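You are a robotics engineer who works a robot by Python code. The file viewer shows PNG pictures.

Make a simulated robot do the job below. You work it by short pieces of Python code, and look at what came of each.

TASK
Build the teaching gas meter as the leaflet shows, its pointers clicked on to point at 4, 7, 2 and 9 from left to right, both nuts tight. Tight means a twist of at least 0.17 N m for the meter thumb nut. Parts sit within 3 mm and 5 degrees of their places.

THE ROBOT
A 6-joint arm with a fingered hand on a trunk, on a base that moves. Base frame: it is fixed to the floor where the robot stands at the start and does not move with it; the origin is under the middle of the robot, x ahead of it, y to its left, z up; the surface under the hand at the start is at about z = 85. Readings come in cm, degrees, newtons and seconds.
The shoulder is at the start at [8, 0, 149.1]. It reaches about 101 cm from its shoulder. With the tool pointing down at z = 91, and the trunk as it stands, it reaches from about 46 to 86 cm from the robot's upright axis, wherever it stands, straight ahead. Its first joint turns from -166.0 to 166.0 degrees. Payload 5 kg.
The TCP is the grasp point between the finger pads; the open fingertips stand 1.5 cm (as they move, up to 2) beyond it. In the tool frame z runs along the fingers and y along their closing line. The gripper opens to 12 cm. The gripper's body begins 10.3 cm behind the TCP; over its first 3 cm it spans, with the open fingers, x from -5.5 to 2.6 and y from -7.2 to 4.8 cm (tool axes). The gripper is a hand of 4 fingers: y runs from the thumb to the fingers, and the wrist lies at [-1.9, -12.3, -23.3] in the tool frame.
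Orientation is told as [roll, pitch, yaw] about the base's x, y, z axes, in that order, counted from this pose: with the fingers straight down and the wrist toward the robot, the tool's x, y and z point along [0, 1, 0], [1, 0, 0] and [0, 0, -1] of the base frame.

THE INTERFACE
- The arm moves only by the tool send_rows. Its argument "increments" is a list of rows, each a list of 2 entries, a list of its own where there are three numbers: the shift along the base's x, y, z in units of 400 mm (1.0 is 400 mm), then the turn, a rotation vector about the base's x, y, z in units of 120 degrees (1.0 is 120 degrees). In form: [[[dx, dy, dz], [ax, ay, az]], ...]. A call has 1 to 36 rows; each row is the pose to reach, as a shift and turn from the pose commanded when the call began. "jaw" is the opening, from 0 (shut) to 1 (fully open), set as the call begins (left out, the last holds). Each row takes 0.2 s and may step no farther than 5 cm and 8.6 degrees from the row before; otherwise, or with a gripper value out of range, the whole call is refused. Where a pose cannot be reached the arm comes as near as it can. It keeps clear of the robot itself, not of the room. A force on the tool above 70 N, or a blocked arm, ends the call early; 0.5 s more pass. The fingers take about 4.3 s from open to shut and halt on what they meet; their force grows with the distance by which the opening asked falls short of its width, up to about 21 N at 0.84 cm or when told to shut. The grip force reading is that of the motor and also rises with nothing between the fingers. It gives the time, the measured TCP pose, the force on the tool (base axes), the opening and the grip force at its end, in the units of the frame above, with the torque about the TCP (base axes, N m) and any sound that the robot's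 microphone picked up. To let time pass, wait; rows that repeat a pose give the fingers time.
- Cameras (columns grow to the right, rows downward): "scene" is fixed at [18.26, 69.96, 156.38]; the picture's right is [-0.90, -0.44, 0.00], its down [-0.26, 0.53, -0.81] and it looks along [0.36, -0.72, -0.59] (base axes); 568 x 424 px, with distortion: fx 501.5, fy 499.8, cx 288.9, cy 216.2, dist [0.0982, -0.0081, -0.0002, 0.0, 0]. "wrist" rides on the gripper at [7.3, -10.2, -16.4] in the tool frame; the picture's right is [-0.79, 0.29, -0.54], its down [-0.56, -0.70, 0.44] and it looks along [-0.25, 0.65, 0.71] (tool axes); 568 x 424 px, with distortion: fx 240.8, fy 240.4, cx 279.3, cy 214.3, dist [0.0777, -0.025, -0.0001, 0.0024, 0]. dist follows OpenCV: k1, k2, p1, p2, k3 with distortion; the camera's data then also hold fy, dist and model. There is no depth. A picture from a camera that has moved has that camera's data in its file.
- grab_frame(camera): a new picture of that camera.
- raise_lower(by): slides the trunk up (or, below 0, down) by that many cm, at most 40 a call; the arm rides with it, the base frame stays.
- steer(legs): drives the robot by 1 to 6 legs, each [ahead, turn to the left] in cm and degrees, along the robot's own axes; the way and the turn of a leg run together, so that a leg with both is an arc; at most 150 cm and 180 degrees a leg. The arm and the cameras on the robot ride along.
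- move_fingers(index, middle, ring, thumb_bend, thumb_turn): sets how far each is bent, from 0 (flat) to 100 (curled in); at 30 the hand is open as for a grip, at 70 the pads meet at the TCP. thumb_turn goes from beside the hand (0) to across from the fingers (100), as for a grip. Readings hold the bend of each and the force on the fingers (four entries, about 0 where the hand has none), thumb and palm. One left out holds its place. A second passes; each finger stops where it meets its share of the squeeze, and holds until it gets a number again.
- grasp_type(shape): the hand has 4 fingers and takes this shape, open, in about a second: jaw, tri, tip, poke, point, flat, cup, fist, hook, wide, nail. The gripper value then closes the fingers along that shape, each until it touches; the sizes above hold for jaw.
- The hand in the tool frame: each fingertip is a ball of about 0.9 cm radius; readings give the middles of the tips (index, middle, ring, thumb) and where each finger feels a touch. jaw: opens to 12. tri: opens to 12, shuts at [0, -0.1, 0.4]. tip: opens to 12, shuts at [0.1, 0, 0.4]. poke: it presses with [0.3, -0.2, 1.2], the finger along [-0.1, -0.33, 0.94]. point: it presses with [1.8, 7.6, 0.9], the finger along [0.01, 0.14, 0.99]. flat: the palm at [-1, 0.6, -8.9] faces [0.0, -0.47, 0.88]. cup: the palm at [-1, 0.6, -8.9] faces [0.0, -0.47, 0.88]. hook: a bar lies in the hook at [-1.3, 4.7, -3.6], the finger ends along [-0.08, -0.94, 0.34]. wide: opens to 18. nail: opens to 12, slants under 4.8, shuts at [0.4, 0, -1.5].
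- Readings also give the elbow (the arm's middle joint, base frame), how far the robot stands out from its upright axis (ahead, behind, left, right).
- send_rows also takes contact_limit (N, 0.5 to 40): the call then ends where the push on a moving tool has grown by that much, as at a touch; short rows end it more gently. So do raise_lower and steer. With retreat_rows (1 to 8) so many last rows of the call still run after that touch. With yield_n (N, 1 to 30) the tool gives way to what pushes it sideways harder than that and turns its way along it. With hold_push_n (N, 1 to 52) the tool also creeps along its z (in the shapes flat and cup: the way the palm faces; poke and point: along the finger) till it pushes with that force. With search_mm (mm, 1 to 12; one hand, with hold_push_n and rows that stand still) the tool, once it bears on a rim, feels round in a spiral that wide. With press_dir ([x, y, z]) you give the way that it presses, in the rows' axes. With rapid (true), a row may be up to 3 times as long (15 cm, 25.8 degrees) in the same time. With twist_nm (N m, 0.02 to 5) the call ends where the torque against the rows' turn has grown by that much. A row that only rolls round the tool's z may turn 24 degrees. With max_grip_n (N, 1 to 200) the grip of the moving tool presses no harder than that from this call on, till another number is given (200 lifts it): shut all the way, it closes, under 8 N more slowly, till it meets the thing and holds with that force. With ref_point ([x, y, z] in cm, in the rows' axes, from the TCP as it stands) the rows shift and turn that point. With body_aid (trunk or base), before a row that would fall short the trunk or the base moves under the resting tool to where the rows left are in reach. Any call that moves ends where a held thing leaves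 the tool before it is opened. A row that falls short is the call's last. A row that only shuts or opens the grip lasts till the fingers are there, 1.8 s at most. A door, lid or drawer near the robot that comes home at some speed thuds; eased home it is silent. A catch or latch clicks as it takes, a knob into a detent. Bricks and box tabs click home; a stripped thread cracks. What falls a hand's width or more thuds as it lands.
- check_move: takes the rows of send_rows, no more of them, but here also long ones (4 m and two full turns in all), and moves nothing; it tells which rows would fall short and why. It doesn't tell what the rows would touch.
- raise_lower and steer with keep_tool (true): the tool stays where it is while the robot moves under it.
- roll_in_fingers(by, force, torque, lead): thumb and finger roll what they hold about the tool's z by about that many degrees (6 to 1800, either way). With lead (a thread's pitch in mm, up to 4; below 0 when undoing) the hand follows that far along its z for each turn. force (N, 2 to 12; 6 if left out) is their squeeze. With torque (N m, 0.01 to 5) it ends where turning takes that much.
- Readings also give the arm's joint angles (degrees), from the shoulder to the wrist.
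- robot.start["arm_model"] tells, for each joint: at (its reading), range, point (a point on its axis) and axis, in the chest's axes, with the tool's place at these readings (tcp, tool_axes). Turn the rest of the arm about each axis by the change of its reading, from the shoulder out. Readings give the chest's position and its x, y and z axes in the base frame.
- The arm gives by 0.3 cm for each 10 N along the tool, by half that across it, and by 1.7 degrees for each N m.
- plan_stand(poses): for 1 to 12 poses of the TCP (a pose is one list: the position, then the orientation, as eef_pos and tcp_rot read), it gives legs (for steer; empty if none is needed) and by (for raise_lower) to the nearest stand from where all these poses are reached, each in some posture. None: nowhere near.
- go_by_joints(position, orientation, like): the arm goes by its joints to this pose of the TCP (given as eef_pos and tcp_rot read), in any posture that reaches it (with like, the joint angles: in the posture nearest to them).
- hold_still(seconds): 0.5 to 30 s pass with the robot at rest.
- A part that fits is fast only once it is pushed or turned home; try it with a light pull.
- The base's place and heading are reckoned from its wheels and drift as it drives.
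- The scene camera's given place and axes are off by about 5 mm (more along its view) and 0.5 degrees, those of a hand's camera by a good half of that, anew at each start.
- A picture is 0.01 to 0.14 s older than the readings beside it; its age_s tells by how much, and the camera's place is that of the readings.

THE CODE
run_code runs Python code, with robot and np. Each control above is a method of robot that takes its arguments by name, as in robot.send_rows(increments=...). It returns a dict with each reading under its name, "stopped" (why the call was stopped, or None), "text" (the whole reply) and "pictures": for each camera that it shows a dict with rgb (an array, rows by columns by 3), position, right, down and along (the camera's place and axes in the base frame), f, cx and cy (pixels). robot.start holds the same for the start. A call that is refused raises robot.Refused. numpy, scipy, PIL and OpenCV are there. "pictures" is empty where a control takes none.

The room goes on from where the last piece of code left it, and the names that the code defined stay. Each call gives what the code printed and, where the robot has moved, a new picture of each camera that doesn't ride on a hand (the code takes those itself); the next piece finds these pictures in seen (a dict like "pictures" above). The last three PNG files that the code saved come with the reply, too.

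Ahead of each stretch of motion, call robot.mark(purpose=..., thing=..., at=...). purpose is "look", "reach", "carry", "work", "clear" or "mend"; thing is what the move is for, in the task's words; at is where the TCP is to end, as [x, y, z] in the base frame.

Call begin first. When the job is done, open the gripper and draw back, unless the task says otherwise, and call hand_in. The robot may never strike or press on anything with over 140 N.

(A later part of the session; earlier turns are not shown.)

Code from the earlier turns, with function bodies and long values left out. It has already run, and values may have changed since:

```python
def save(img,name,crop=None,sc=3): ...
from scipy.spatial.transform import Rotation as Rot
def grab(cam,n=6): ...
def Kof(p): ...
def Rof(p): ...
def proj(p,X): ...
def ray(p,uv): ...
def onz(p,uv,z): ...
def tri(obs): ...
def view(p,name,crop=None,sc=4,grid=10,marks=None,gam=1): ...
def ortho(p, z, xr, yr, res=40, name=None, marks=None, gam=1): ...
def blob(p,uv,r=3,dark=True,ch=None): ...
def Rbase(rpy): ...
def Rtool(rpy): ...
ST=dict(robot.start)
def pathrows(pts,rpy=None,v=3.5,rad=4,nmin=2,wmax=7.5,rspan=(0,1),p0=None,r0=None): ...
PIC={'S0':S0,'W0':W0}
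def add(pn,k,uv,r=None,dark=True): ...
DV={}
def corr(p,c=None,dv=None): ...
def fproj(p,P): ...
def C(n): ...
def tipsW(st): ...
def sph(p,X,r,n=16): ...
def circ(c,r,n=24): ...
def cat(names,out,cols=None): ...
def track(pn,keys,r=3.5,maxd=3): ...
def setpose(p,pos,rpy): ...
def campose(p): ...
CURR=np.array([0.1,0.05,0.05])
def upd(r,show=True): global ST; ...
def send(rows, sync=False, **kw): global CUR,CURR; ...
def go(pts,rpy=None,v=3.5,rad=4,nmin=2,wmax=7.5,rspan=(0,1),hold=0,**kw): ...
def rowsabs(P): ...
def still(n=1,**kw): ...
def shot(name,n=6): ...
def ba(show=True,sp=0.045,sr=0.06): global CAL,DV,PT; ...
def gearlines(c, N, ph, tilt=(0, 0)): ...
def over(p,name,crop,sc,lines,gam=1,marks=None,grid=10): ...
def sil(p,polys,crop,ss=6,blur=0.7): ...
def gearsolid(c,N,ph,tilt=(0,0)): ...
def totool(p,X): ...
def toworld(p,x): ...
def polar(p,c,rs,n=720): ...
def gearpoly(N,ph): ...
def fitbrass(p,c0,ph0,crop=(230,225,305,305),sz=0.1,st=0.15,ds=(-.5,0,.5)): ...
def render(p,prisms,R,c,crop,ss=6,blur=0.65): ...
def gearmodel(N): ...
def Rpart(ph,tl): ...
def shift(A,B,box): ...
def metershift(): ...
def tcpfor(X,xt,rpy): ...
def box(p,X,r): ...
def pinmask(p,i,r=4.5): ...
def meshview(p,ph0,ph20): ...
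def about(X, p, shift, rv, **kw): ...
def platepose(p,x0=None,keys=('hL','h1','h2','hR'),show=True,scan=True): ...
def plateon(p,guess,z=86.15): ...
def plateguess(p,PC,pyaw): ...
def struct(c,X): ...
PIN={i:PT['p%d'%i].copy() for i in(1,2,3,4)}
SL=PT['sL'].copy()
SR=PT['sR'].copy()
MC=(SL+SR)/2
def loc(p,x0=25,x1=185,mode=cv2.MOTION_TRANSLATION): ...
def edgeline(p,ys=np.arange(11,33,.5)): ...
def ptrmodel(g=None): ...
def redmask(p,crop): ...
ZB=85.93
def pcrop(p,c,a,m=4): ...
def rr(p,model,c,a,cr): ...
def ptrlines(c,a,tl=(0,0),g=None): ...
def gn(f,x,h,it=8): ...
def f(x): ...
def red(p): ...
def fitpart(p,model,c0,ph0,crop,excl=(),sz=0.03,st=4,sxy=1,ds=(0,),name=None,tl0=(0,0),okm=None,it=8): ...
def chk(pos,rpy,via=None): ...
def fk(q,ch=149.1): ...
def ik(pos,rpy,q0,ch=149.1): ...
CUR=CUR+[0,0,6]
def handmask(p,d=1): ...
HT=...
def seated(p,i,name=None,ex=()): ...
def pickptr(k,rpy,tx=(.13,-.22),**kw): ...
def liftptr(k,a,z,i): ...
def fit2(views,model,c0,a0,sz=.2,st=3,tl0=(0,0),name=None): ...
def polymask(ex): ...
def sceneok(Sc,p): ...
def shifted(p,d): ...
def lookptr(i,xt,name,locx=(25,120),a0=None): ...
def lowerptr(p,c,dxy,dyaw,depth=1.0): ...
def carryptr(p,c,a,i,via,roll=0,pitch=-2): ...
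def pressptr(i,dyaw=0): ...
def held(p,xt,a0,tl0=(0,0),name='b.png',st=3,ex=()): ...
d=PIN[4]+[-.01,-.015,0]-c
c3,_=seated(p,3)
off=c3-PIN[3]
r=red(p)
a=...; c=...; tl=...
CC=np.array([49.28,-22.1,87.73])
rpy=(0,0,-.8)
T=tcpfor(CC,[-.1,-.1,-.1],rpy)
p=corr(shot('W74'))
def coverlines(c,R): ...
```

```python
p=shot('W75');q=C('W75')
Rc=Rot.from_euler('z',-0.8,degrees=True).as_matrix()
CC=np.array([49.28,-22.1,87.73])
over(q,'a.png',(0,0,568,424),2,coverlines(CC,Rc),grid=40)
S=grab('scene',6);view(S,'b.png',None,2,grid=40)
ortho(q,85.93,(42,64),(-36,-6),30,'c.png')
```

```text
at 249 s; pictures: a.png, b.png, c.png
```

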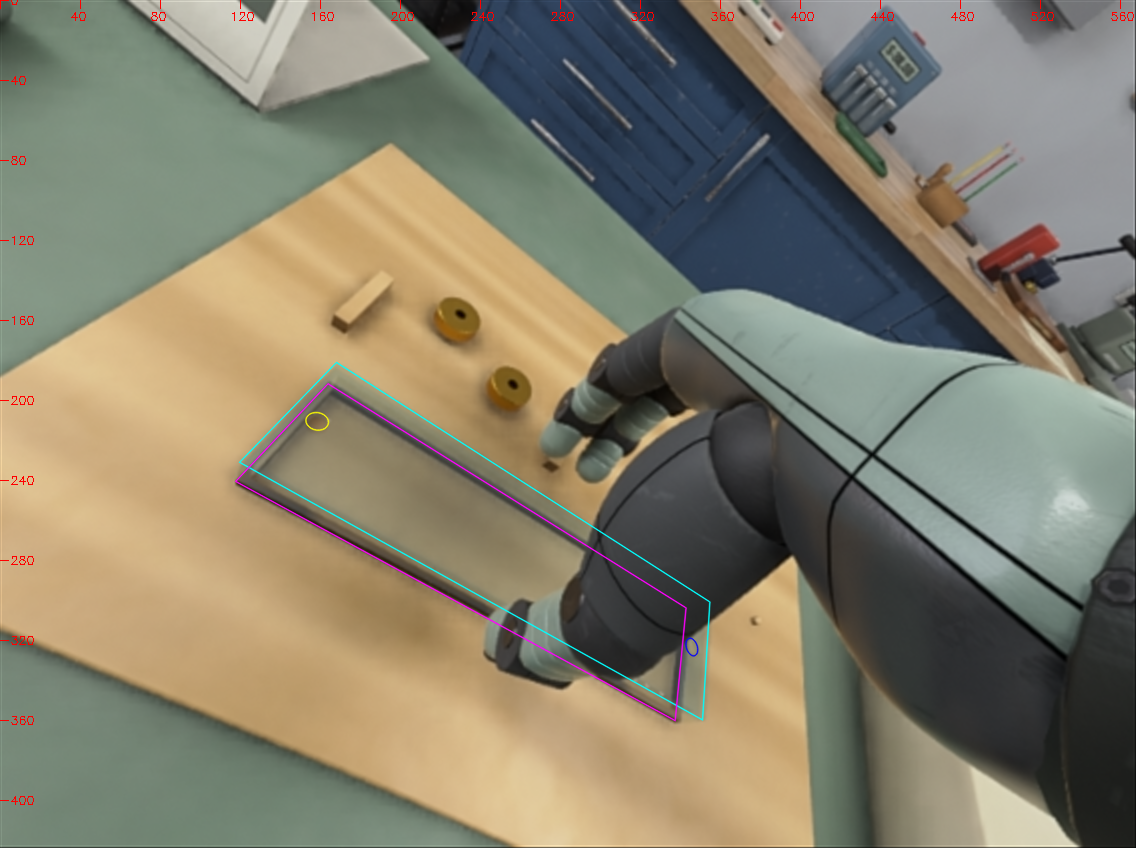

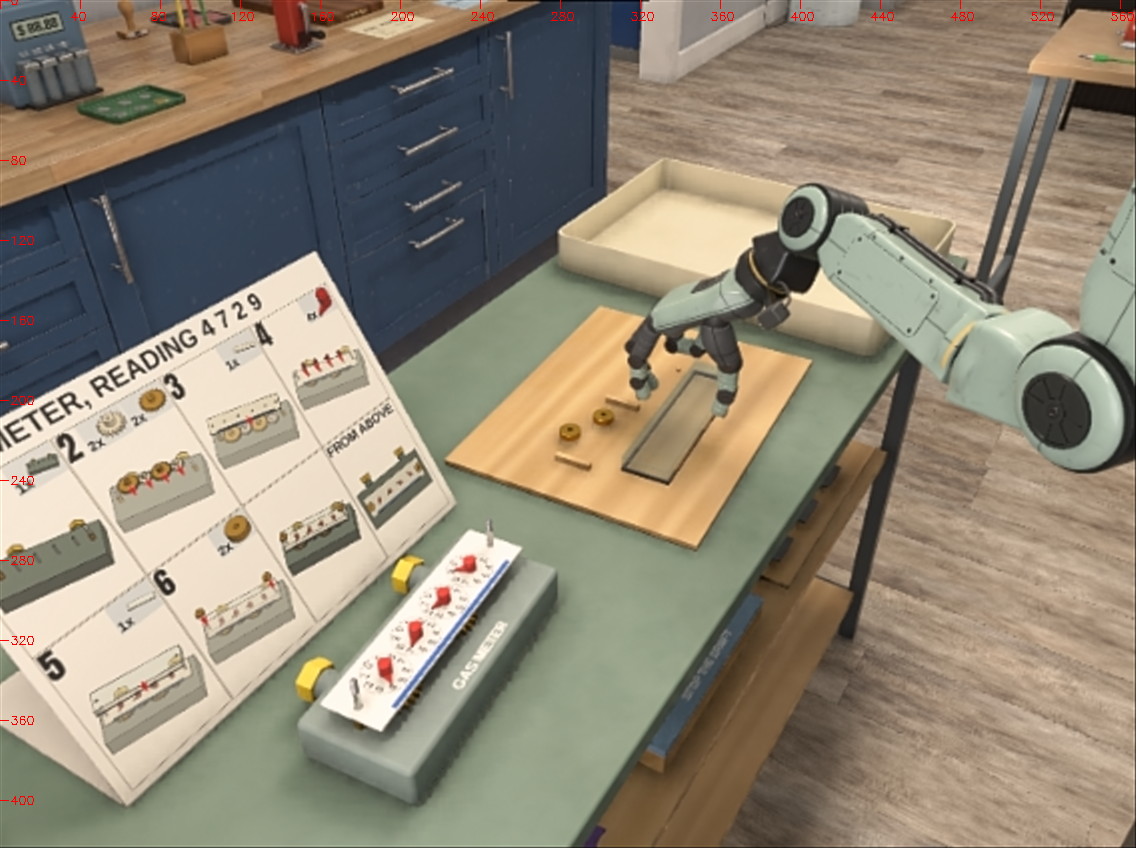

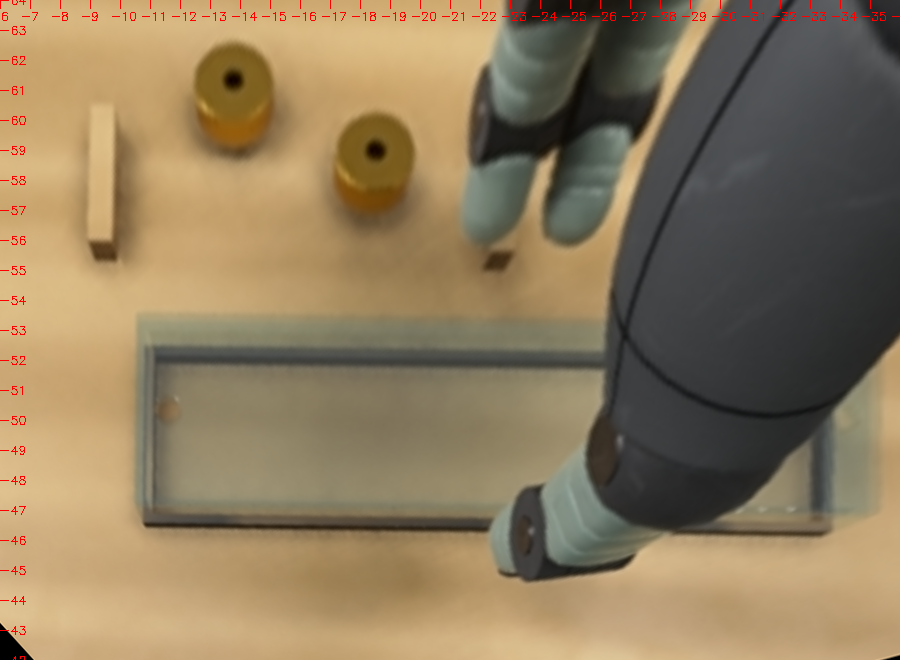

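```python
T=np.array([49.33,-22.05,87.62])
robot.mark(purpose='reach',thing='clear cover',at=T.tolist())
r=go(T,[0,-0.5,-0.8],v=1.5,jaw=0.57,contact_limit=4)
p=shot('W76');q=C('W76')
over(q,'a.png',(100,150,400,400),4,coverlines(CC,Rc),grid=40)
```

```text
t 251.0 pos [49.31, -22.06, 87.79] rot [0.1, -0.3, -0.6] F [0.2, -1.0, 0.0] T [-0.01, 0.01, 0.04] w 6.87 gf 0.1 ff [0.0, 0.1, 0.1, 0.0, 0.0, 0.0] tips [1.11, 4.32, 0.58] [0.01, -4.46, 0.38] stop None
at 251 s; pictures: scene, a.png
```

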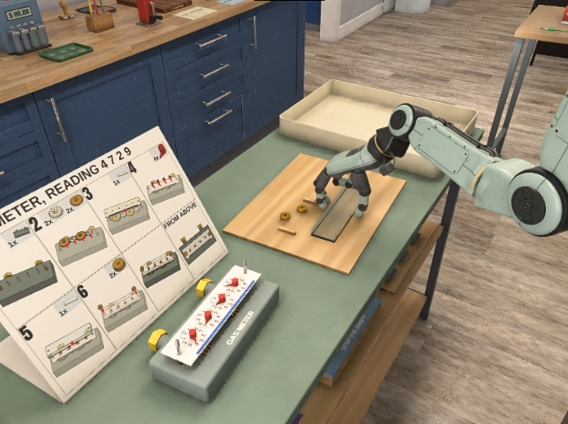

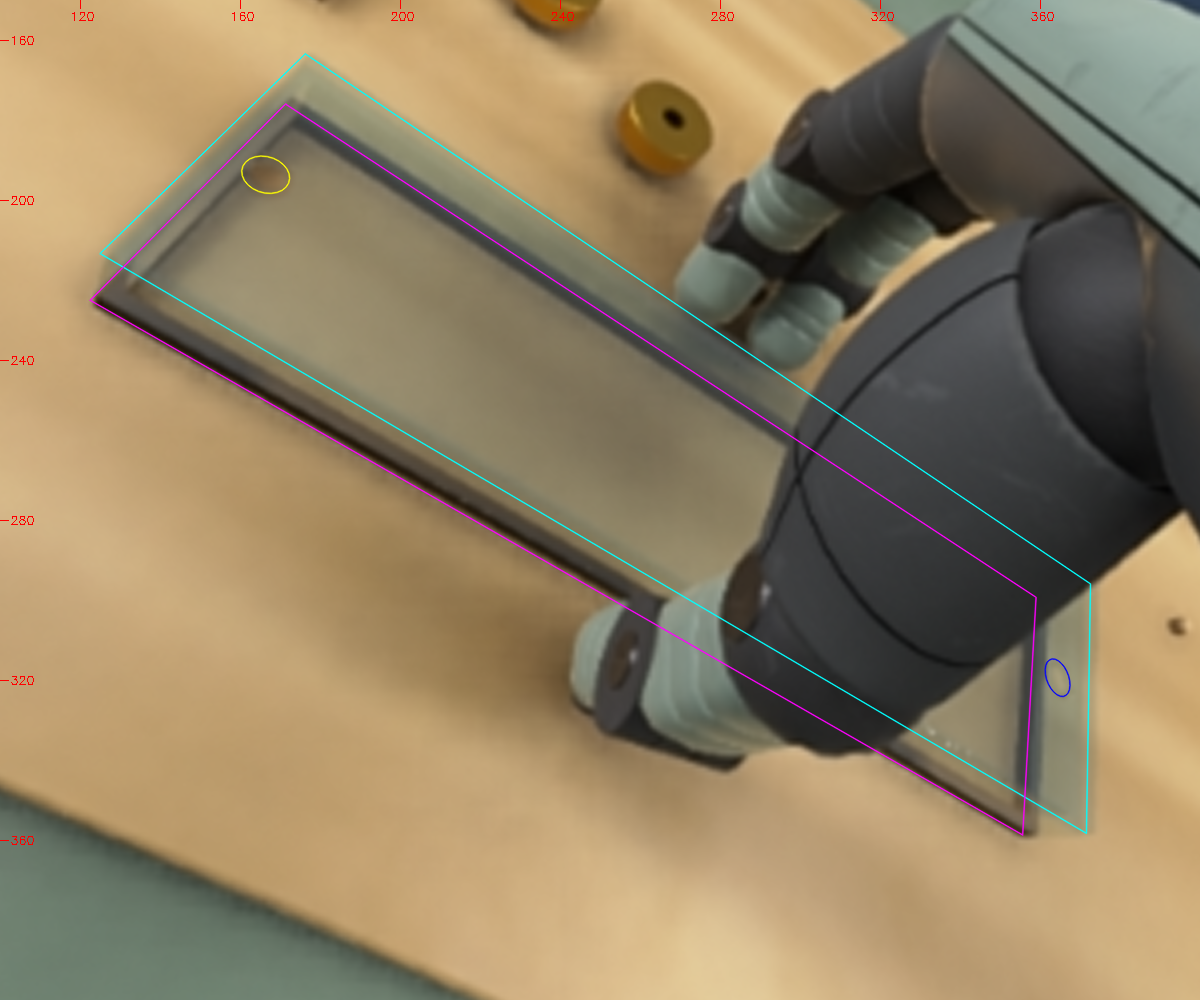

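```python
r=send([[[0,0,-0.22/40],[0,0,0]]])
r=still(2,jaw=0,max_grip_n=10)
print(ST['fingertips'],ST['bend'])
p=shot('W77');q=C('W77')
over(q,'a.png',(100,150,400,400),4,coverlines(CC,Rc),grid=40)
```

```text
t 251.4 pos [49.32, -22.14, 87.58] rot [0.1, -0.3, -0.6] F [-0.2, 0.1, 0.5] T [-0.02, 0.0, 0.0] w 6.87 gf 0.0 ff [0.0, 0.0, 0.0, 0.1, 0.1, 0.1] tips [1.11, 4.32, 0.58] [0.01, -4.46, 0.38] stop None
t 253.1 pos [49.31, -22.13, 87.55] rot [0.1, -0.3, -0.6] F [1.0, 0.2, 0.3] T [0.0, 0.01, 0.04] w 5.3 gf 10.5 ff [4.8, 4.9, 0.0, 0.0, 9.5, 0.1] tips [1.1, 3.53, 0.54] [0.08, -3.81, 0.36] stop None
    {'mean force': [0.19, 0.17, 0.02], 'touch': [[1.06, 2.78, 0.5], [-1.11, 2.8, 0.45], None, [0.05, -3.01, 0.32]]}
[[1.1, 3.53, 0.54], [-1.16, 3.51, 0.54], [-3.31, -0.66, -7.41], [0.08, -3.81, 0.36]] [53.0, 53.0, 100.0, 52.0, 100.0]
at 253 s; pictures: scene, a.png
```

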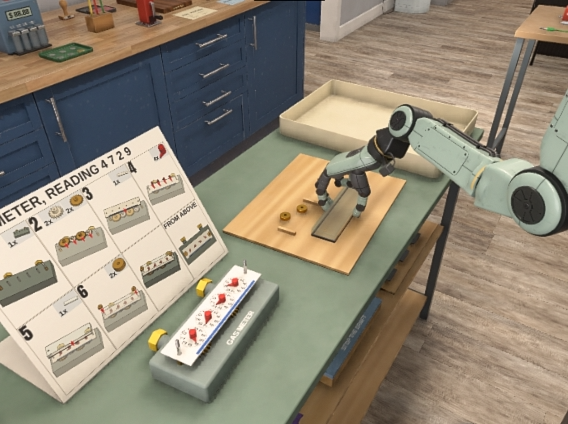

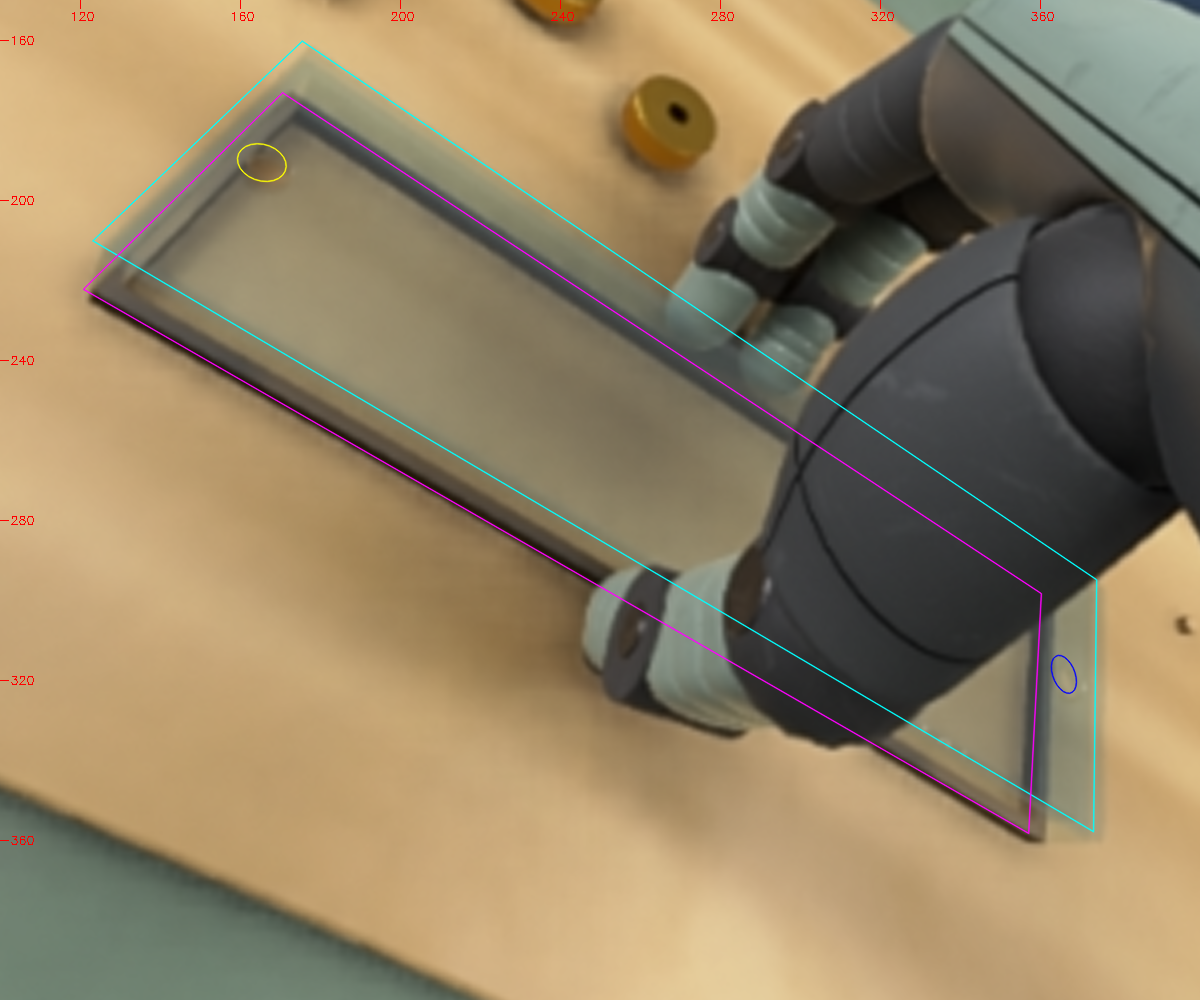

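```python
print(SL,SR,MC)
T=np.array([MC[0]+0.1,MC[1]+0.05,97.3])
robot.mark(purpose='carry',thing='clear cover',at=[T[0],T[1],93.25])
r=go([CUR+[0,0,1.2]],v=0.8)
if not r['stopped'] and r['width']>5:
    r=go([CUR+[0,0,6],[54,-6,99.5],T+[0,0,1.8],T],[0.1,-0.3,0.1],v=3.5,rad=5)
print(ST['fingertips'],ST.get('touch'))
p=shot('W78');q=C('W78')
view(q,'a.png',(100,150,400,400),4,grid=20,marks=fproj(q,np.array([SL,SR])))
```

```text
[55.9935783  32.00242845 94.86863829] [55.96538153 11.38442438 94.86837039] [55.97947991 21.69342642 94.86850434]
t 254.2 pos [49.31, -22.1, 88.81] rot [0.1, -0.3, -0.6] F [0.0, 0.6, -0.9] T [0.01, 0.01, -0.02] w 5.3 gf 9.9 ff [4.8, 4.7, 0.0, 0.0, 9.5, 0.0] tips [1.1, 3.53, 0.54] [0.08, -3.81, 0.36] stop None
    {'touch': [[1.16, 2.83, 0.55], [-1.06, 2.79, 0.49], None, [0.02, -3.04, 0.31]]}
t 258.8 pos [56.09, 21.87, 97.46] rot [0.1, -0.3, 0.2] F [0.0, -0.1, -0.5] T [0.03, -0.01, 0.01] w 5.3 gf 9.7 ff [4.7, 4.7, 0.0, 0.1, 9.5, 0.0] tips [1.1, 3.53, 0.54] [0.08, -3.81, 0.36] stop None
    {'touch': [[1.08, 2.74, 0.43], [-1.16, 2.83, 0.53], None, [0.12, -3.02, 0.32]]}
[[1.1, 3.53, 0.54], [-1.16, 3.51, 0.54], [-3.32, -0.53, -7.78], [0.08, -3.81, 0.36]] [[1.08, 2.74, 0.43], [-1.16, 2.83, 0.53], None, [0.12, -3.02, 0.32]]
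at 259 s; pictures: scene, a.png
```

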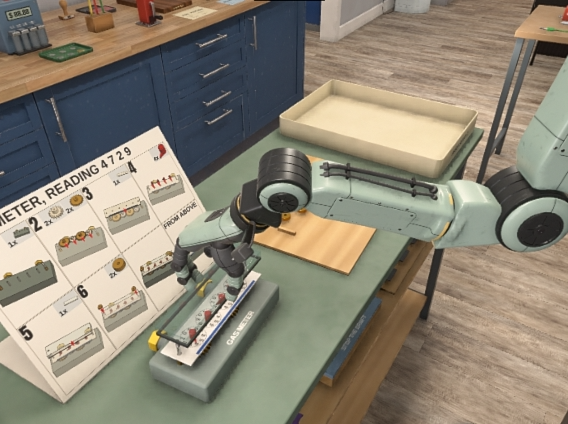

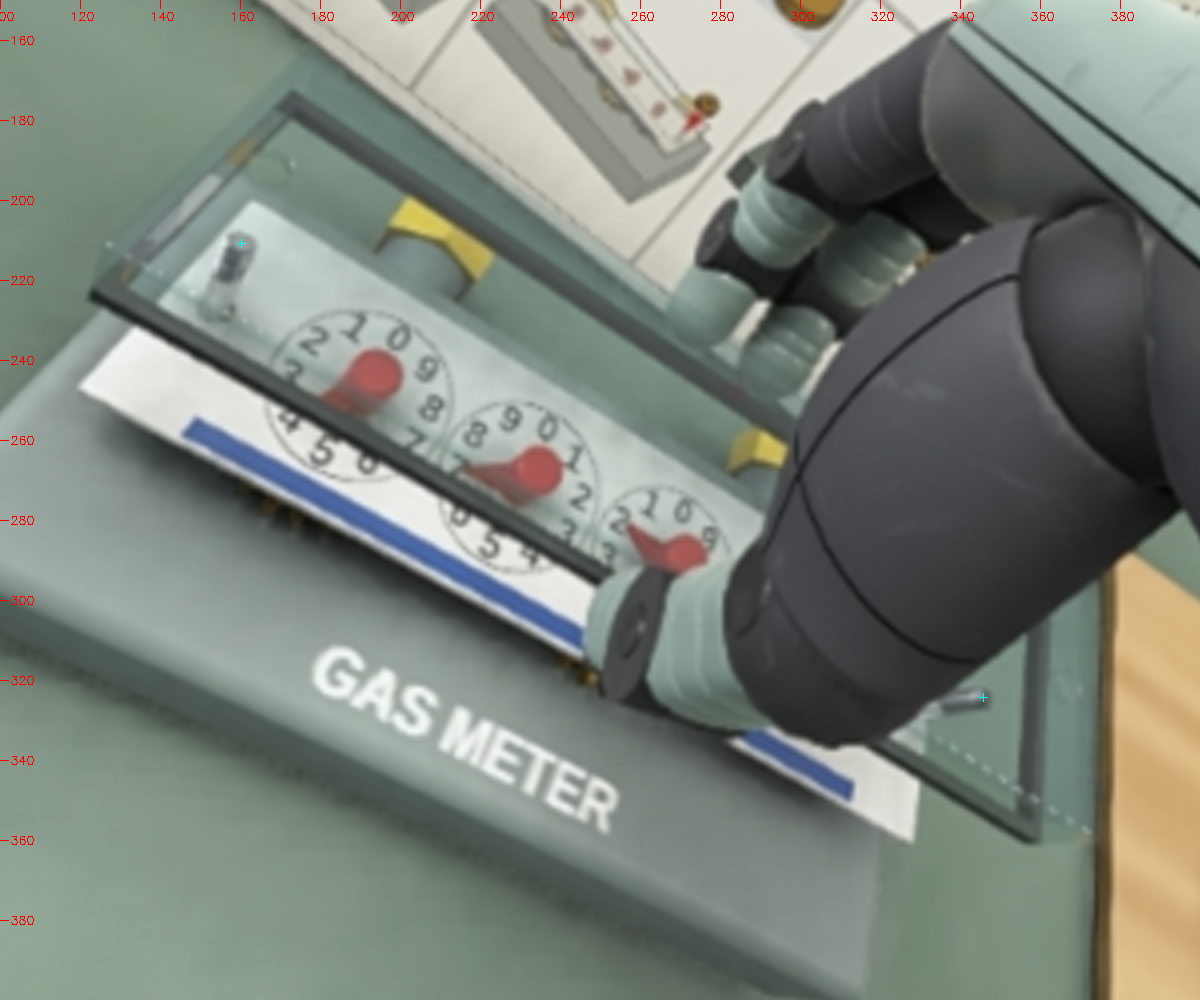

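```python
view(q,'a.png',(115,155,195,235),12,grid=10,marks=fproj(q,np.array([SL,SR])))
view(q,'b.png',(315,290,395,370),12,grid=10,marks=fproj(q,np.array([SL,SR])))
S=grab('scene',6);Sq=corr(S,None,DV['S0'])
c=np.array([MC[0],MC[1],97.6])
over(Sq,'c.png',(140,220,300,380),6,coverlines(c,np.eye(3)),marks=fproj(Sq,np.array([SL,SR])))
print(p['tcp'],loc(q))
```

```text
[56.06662603 21.83310686 97.44707612] (array([-0.008,  0.016]), 0.995)
at 259 s; pictures: a.png, b.png, c.png
```

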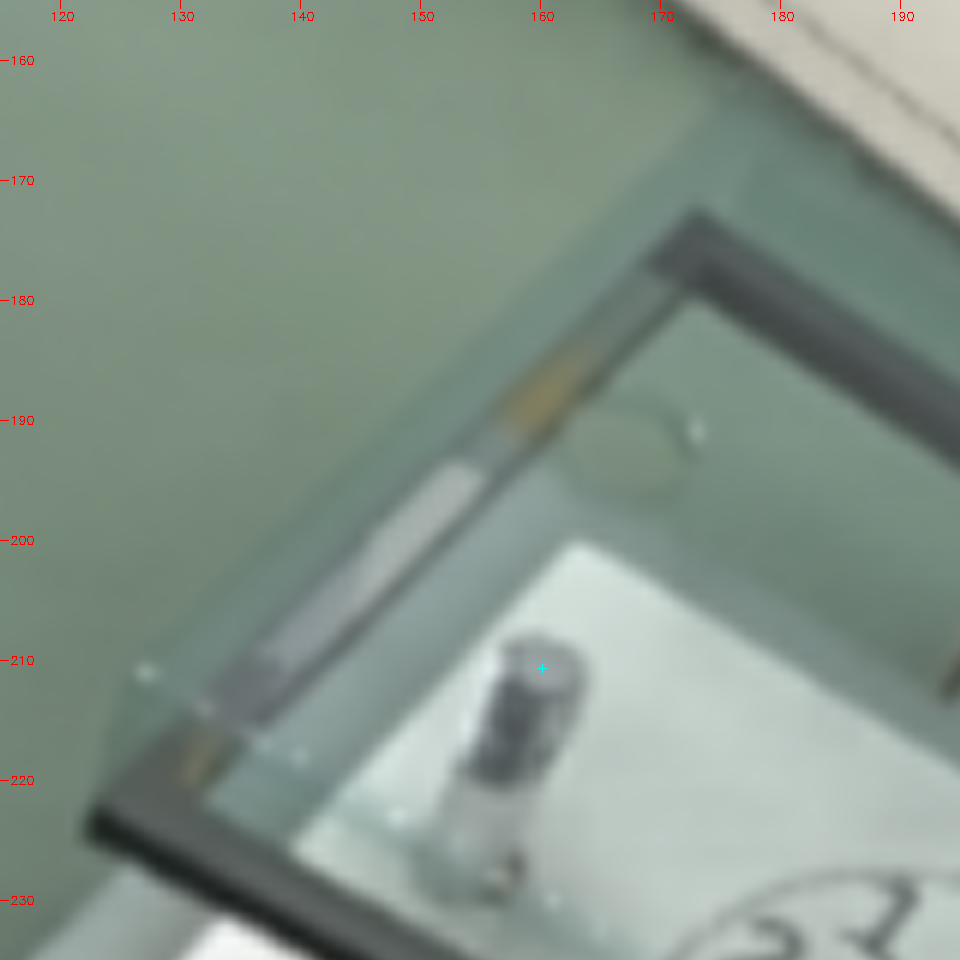

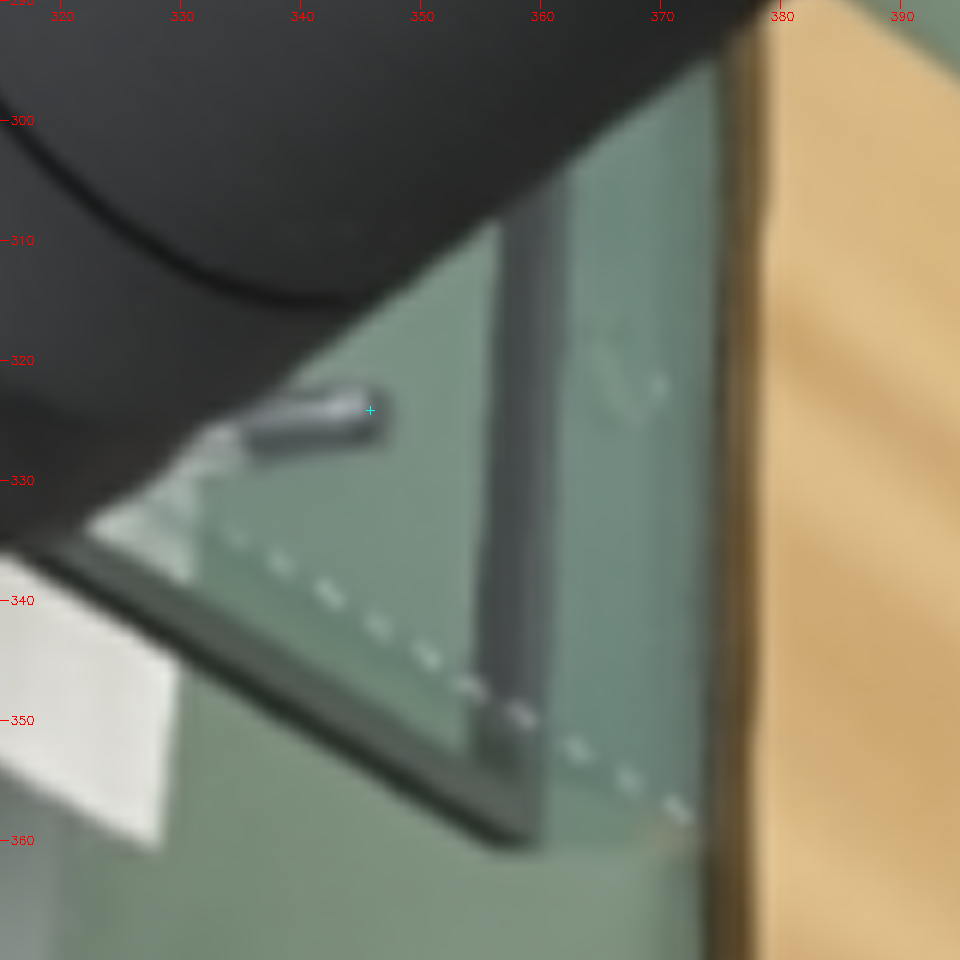

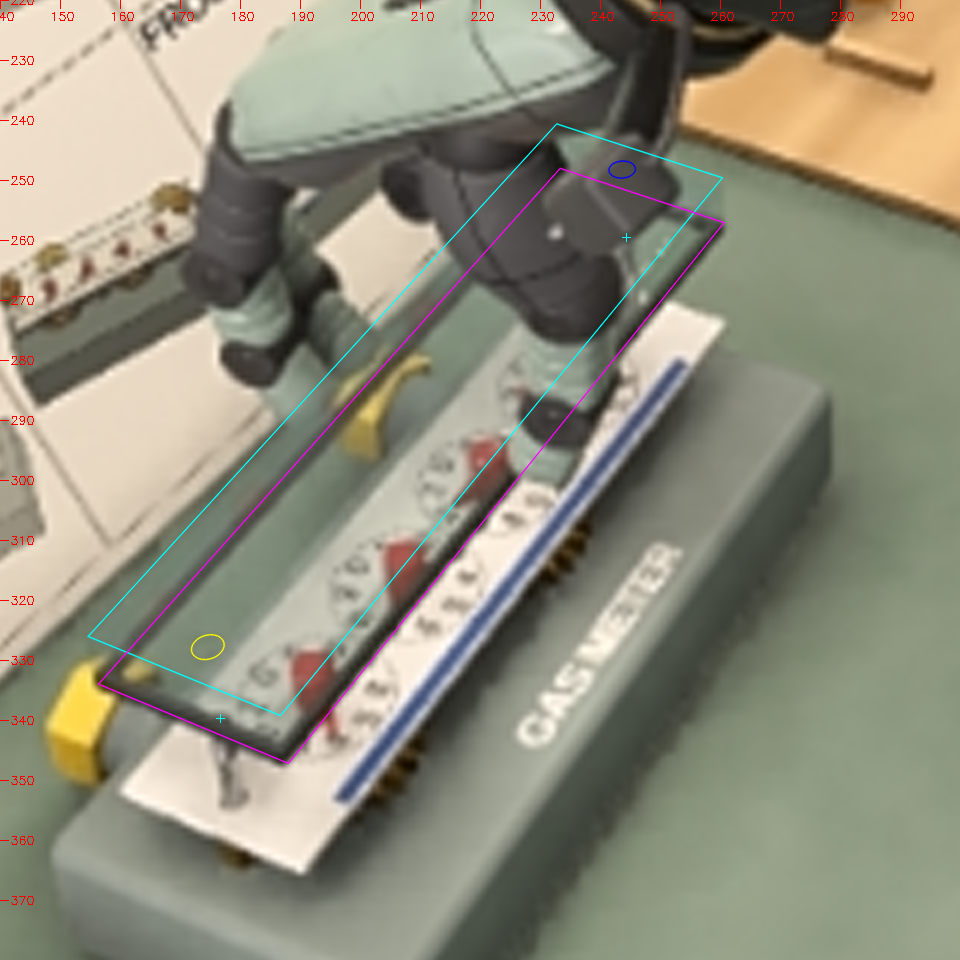

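```python
from scipy.optimize import least_squares
MP=np.array([[-2.9,11.3,-1.8],[-2.9,-11.3,-1.8],[0,10.3,-0.1],[0,-10.3,-0.1],[2.9,11.3,0],[-2.9,11.3,0]])
UV=np.array([[121.6,224.3],[359.3,361.2],[166.8,192.2],[366.9,321.3],[177,161.7],[124.8,211.5]])
def cfit(q,MP,UV,c0,sz=.08,st=.3):
    def f(x):
        R=Rot.from_euler('xyz',x[3:],degrees=True).as_matrix()
        return np.r_[((fproj(q,x[:3]+MP@R.T)-UV)/0.4).ravel(),(x[2]-c0[2])/sz,x[3]/st,x[4]/st]
    s=least_squares(f,np.r_[c0,0,0,0]);print(s.x.round(3),s.fun.round(1));return s.x
x=cfit(q,MP,UV,np.array([56,21.8,97.62]))
R=Rot.from_euler('xyz',x[3:],degrees=True).as_matrix()
print('holes',(x[:3]+MP[2:4]@R.T).round(2), 'studs',SL.round(2),SR.round(2))
print('tool',totool(q,x[:3]))
over(q,'a.png',(100,150,400,400),4,coverlines(x[:3],R),grid=20)
```

```text
[ 5.5934e+01  2.1765e+01  9.7721e+01  1.4000e-02  1.8000e-01 -3.5500e-01] [ 1.  -1.2 -0.6  0.2 -0.3  1.3  0.3 -0.4  0.1 -0.3 -0.7  0.5  1.3  0.
  0.6]
holes [[56.   32.06 97.62]
 [55.87 11.46 97.62]] studs [55.99 32.   94.87] [55.97 11.38 94.87]
tool [-0.0674495  -0.13152611 -0.2750447 ]
at 259 s; pictures: a.png
```

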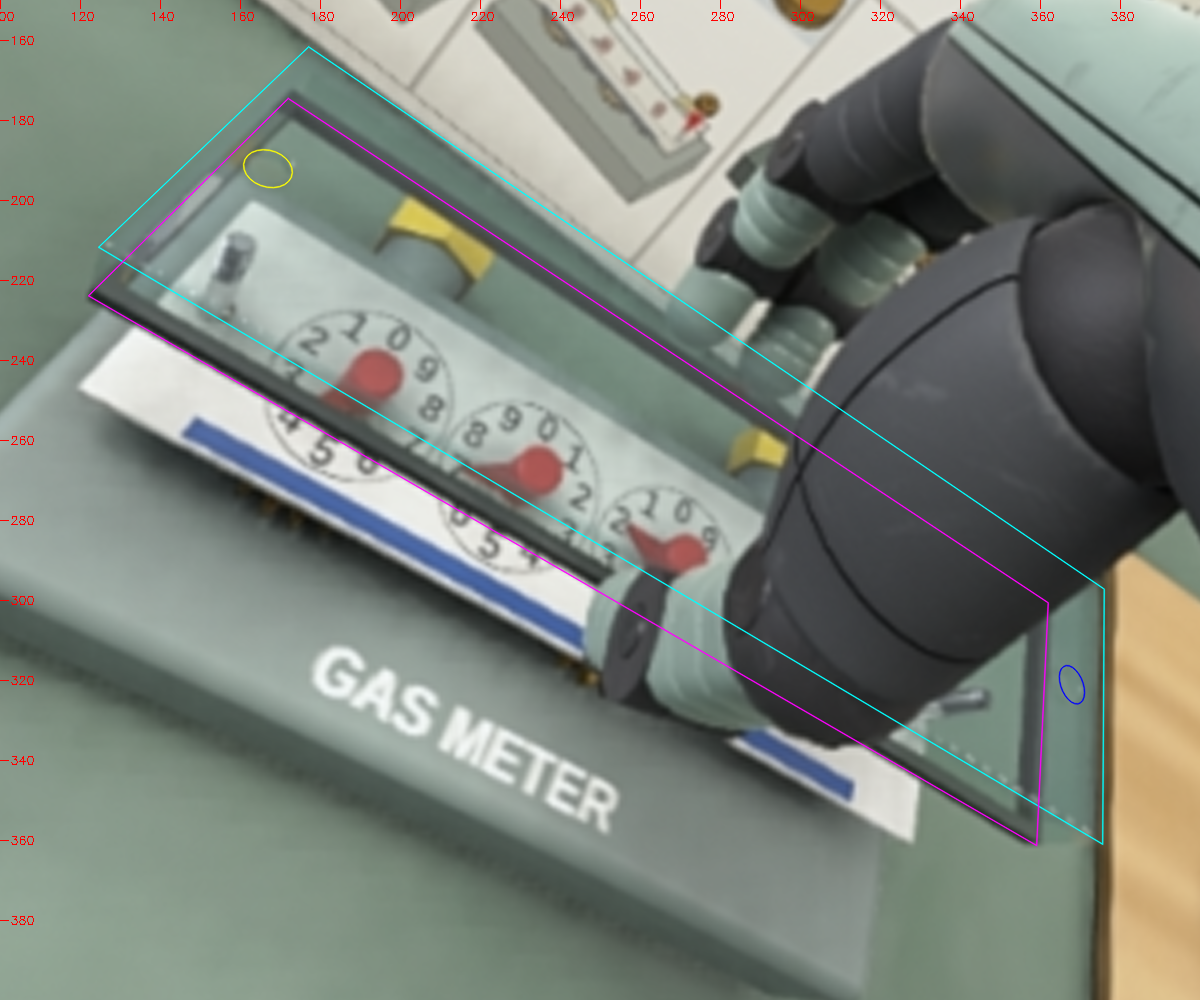

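```python
HT=[totool(q,h) for h in x[:3]+MP[2:4]@R.T]
r=go(CUR+[0.045,-0.07,-2.25],CURR+[0,0,0.28],v=1.2,contact_limit=3)
def holecheck(name):
    p=shot(name);q=C(name);d,cc=loc(q);print('loc',d,cc)
    q=shifted(q,d)
    H=np.array([toworld(q,h) for h in HT]);print('holes-studs',(H-[SL,SR]).round(2))
    view(q,'a.png',(140,170,190,220),12,grid=10,marks=fproj(q,np.array([SL,H[0]])))
    view(q,'b.png',(335,295,385,345),12,grid=10,marks=fproj(q,np.array([SR,H[1]])))
    return q,H
q,H=holecheck('W79')
```

```text
t 260.2 pos [56.18, 21.81, 94.88] rot [0.1, -0.3, 0.2] F [0.5, -1.0, -0.9] T [0.01, 0.04, -0.02] w 5.3 gf 10.6 ff [4.8, 4.8, 0.0, 0.0, 9.5, 0.1] tips [1.1, 3.53, 0.54] [0.08, -3.81, 0.36] stop None
    {'touch': [[1.08, 2.74, 0.47], [-1.1, 2.75, 0.49], None, [0.06, -2.98, 0.32]]}
loc [0.054 0.086] 0.986
holes-studs [[ 0.03 -0.04  0.31]
 [-0.03 -0.02  0.32]]
at 260 s; pictures: scene, a.png, b.png
```

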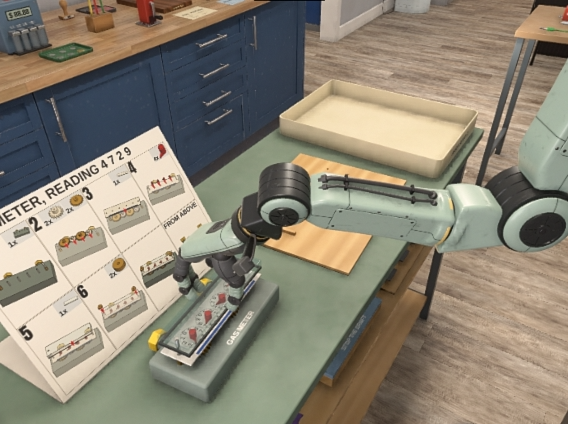

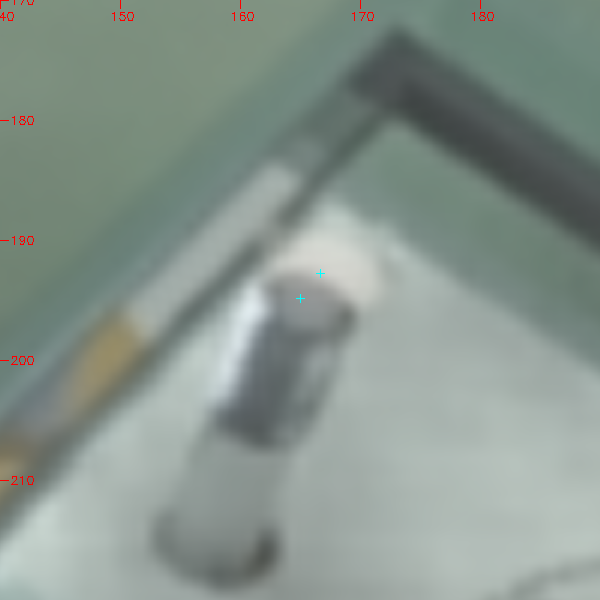

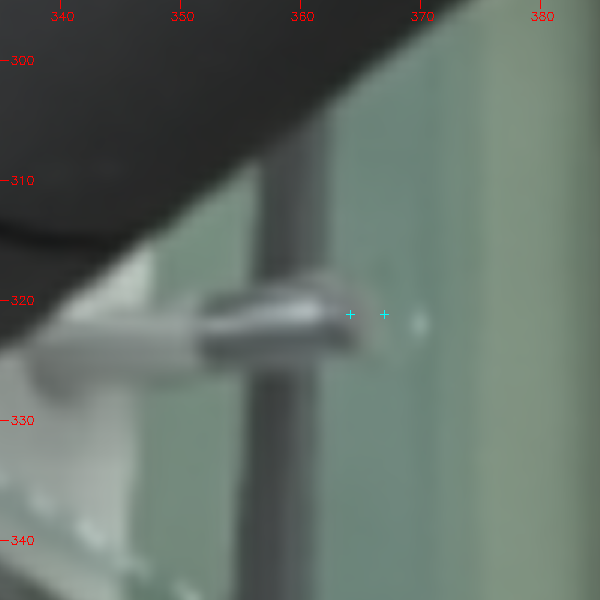

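```python
r=send([[[0,0,-d/40],[0,0,0]] for d in (0.2,0.45,0.75,1.05,1.35,1.6,1.8,1.95,2.1)],contact_limit=3)
q,H=holecheck('W80')
S=grab('scene',6);Sq=corr(S,None,DV['S0'])
over(Sq,'c.png',(140,230,300,390),6,coverlines(np.array([MC[0],MC[1],93.43]),np.eye(3)))
```

```text
t 262.4 pos [56.15, 21.79, 93.43] rot [0.1, -0.3, 0.2] F [0.5, -0.4, 0.3] T [0.0, 0.0, -0.02] w 5.15 gf 9.6 ff [4.4, 5.0, 0.0, 0.0, 9.2, 0.0] tips [1.11, 3.41, 0.52] [0.04, -3.81, 0.35] stop stopped in row 9: the force on the tool changed by as much as was asked; the commanded pose now lies on the row's line, as far along as the tool got
    {'touch': [[1.04, 2.71, 0.44], [-1.21, 2.79, 0.38], None, [0.02, -2.97, 0.41]], 'stopped in row 9': "the force on the tool changed by as much as was asked; the commanded pose now lies on the row's line, as far along as the tool got"}
loc [ 0.031 -0.035] 0.978
holes-studs [[ 0.03 -0.01 -1.26]
 [-0.04  0.01 -1.27]]
at 262 s; pictures: scene, a.png, b.png, c.png
```

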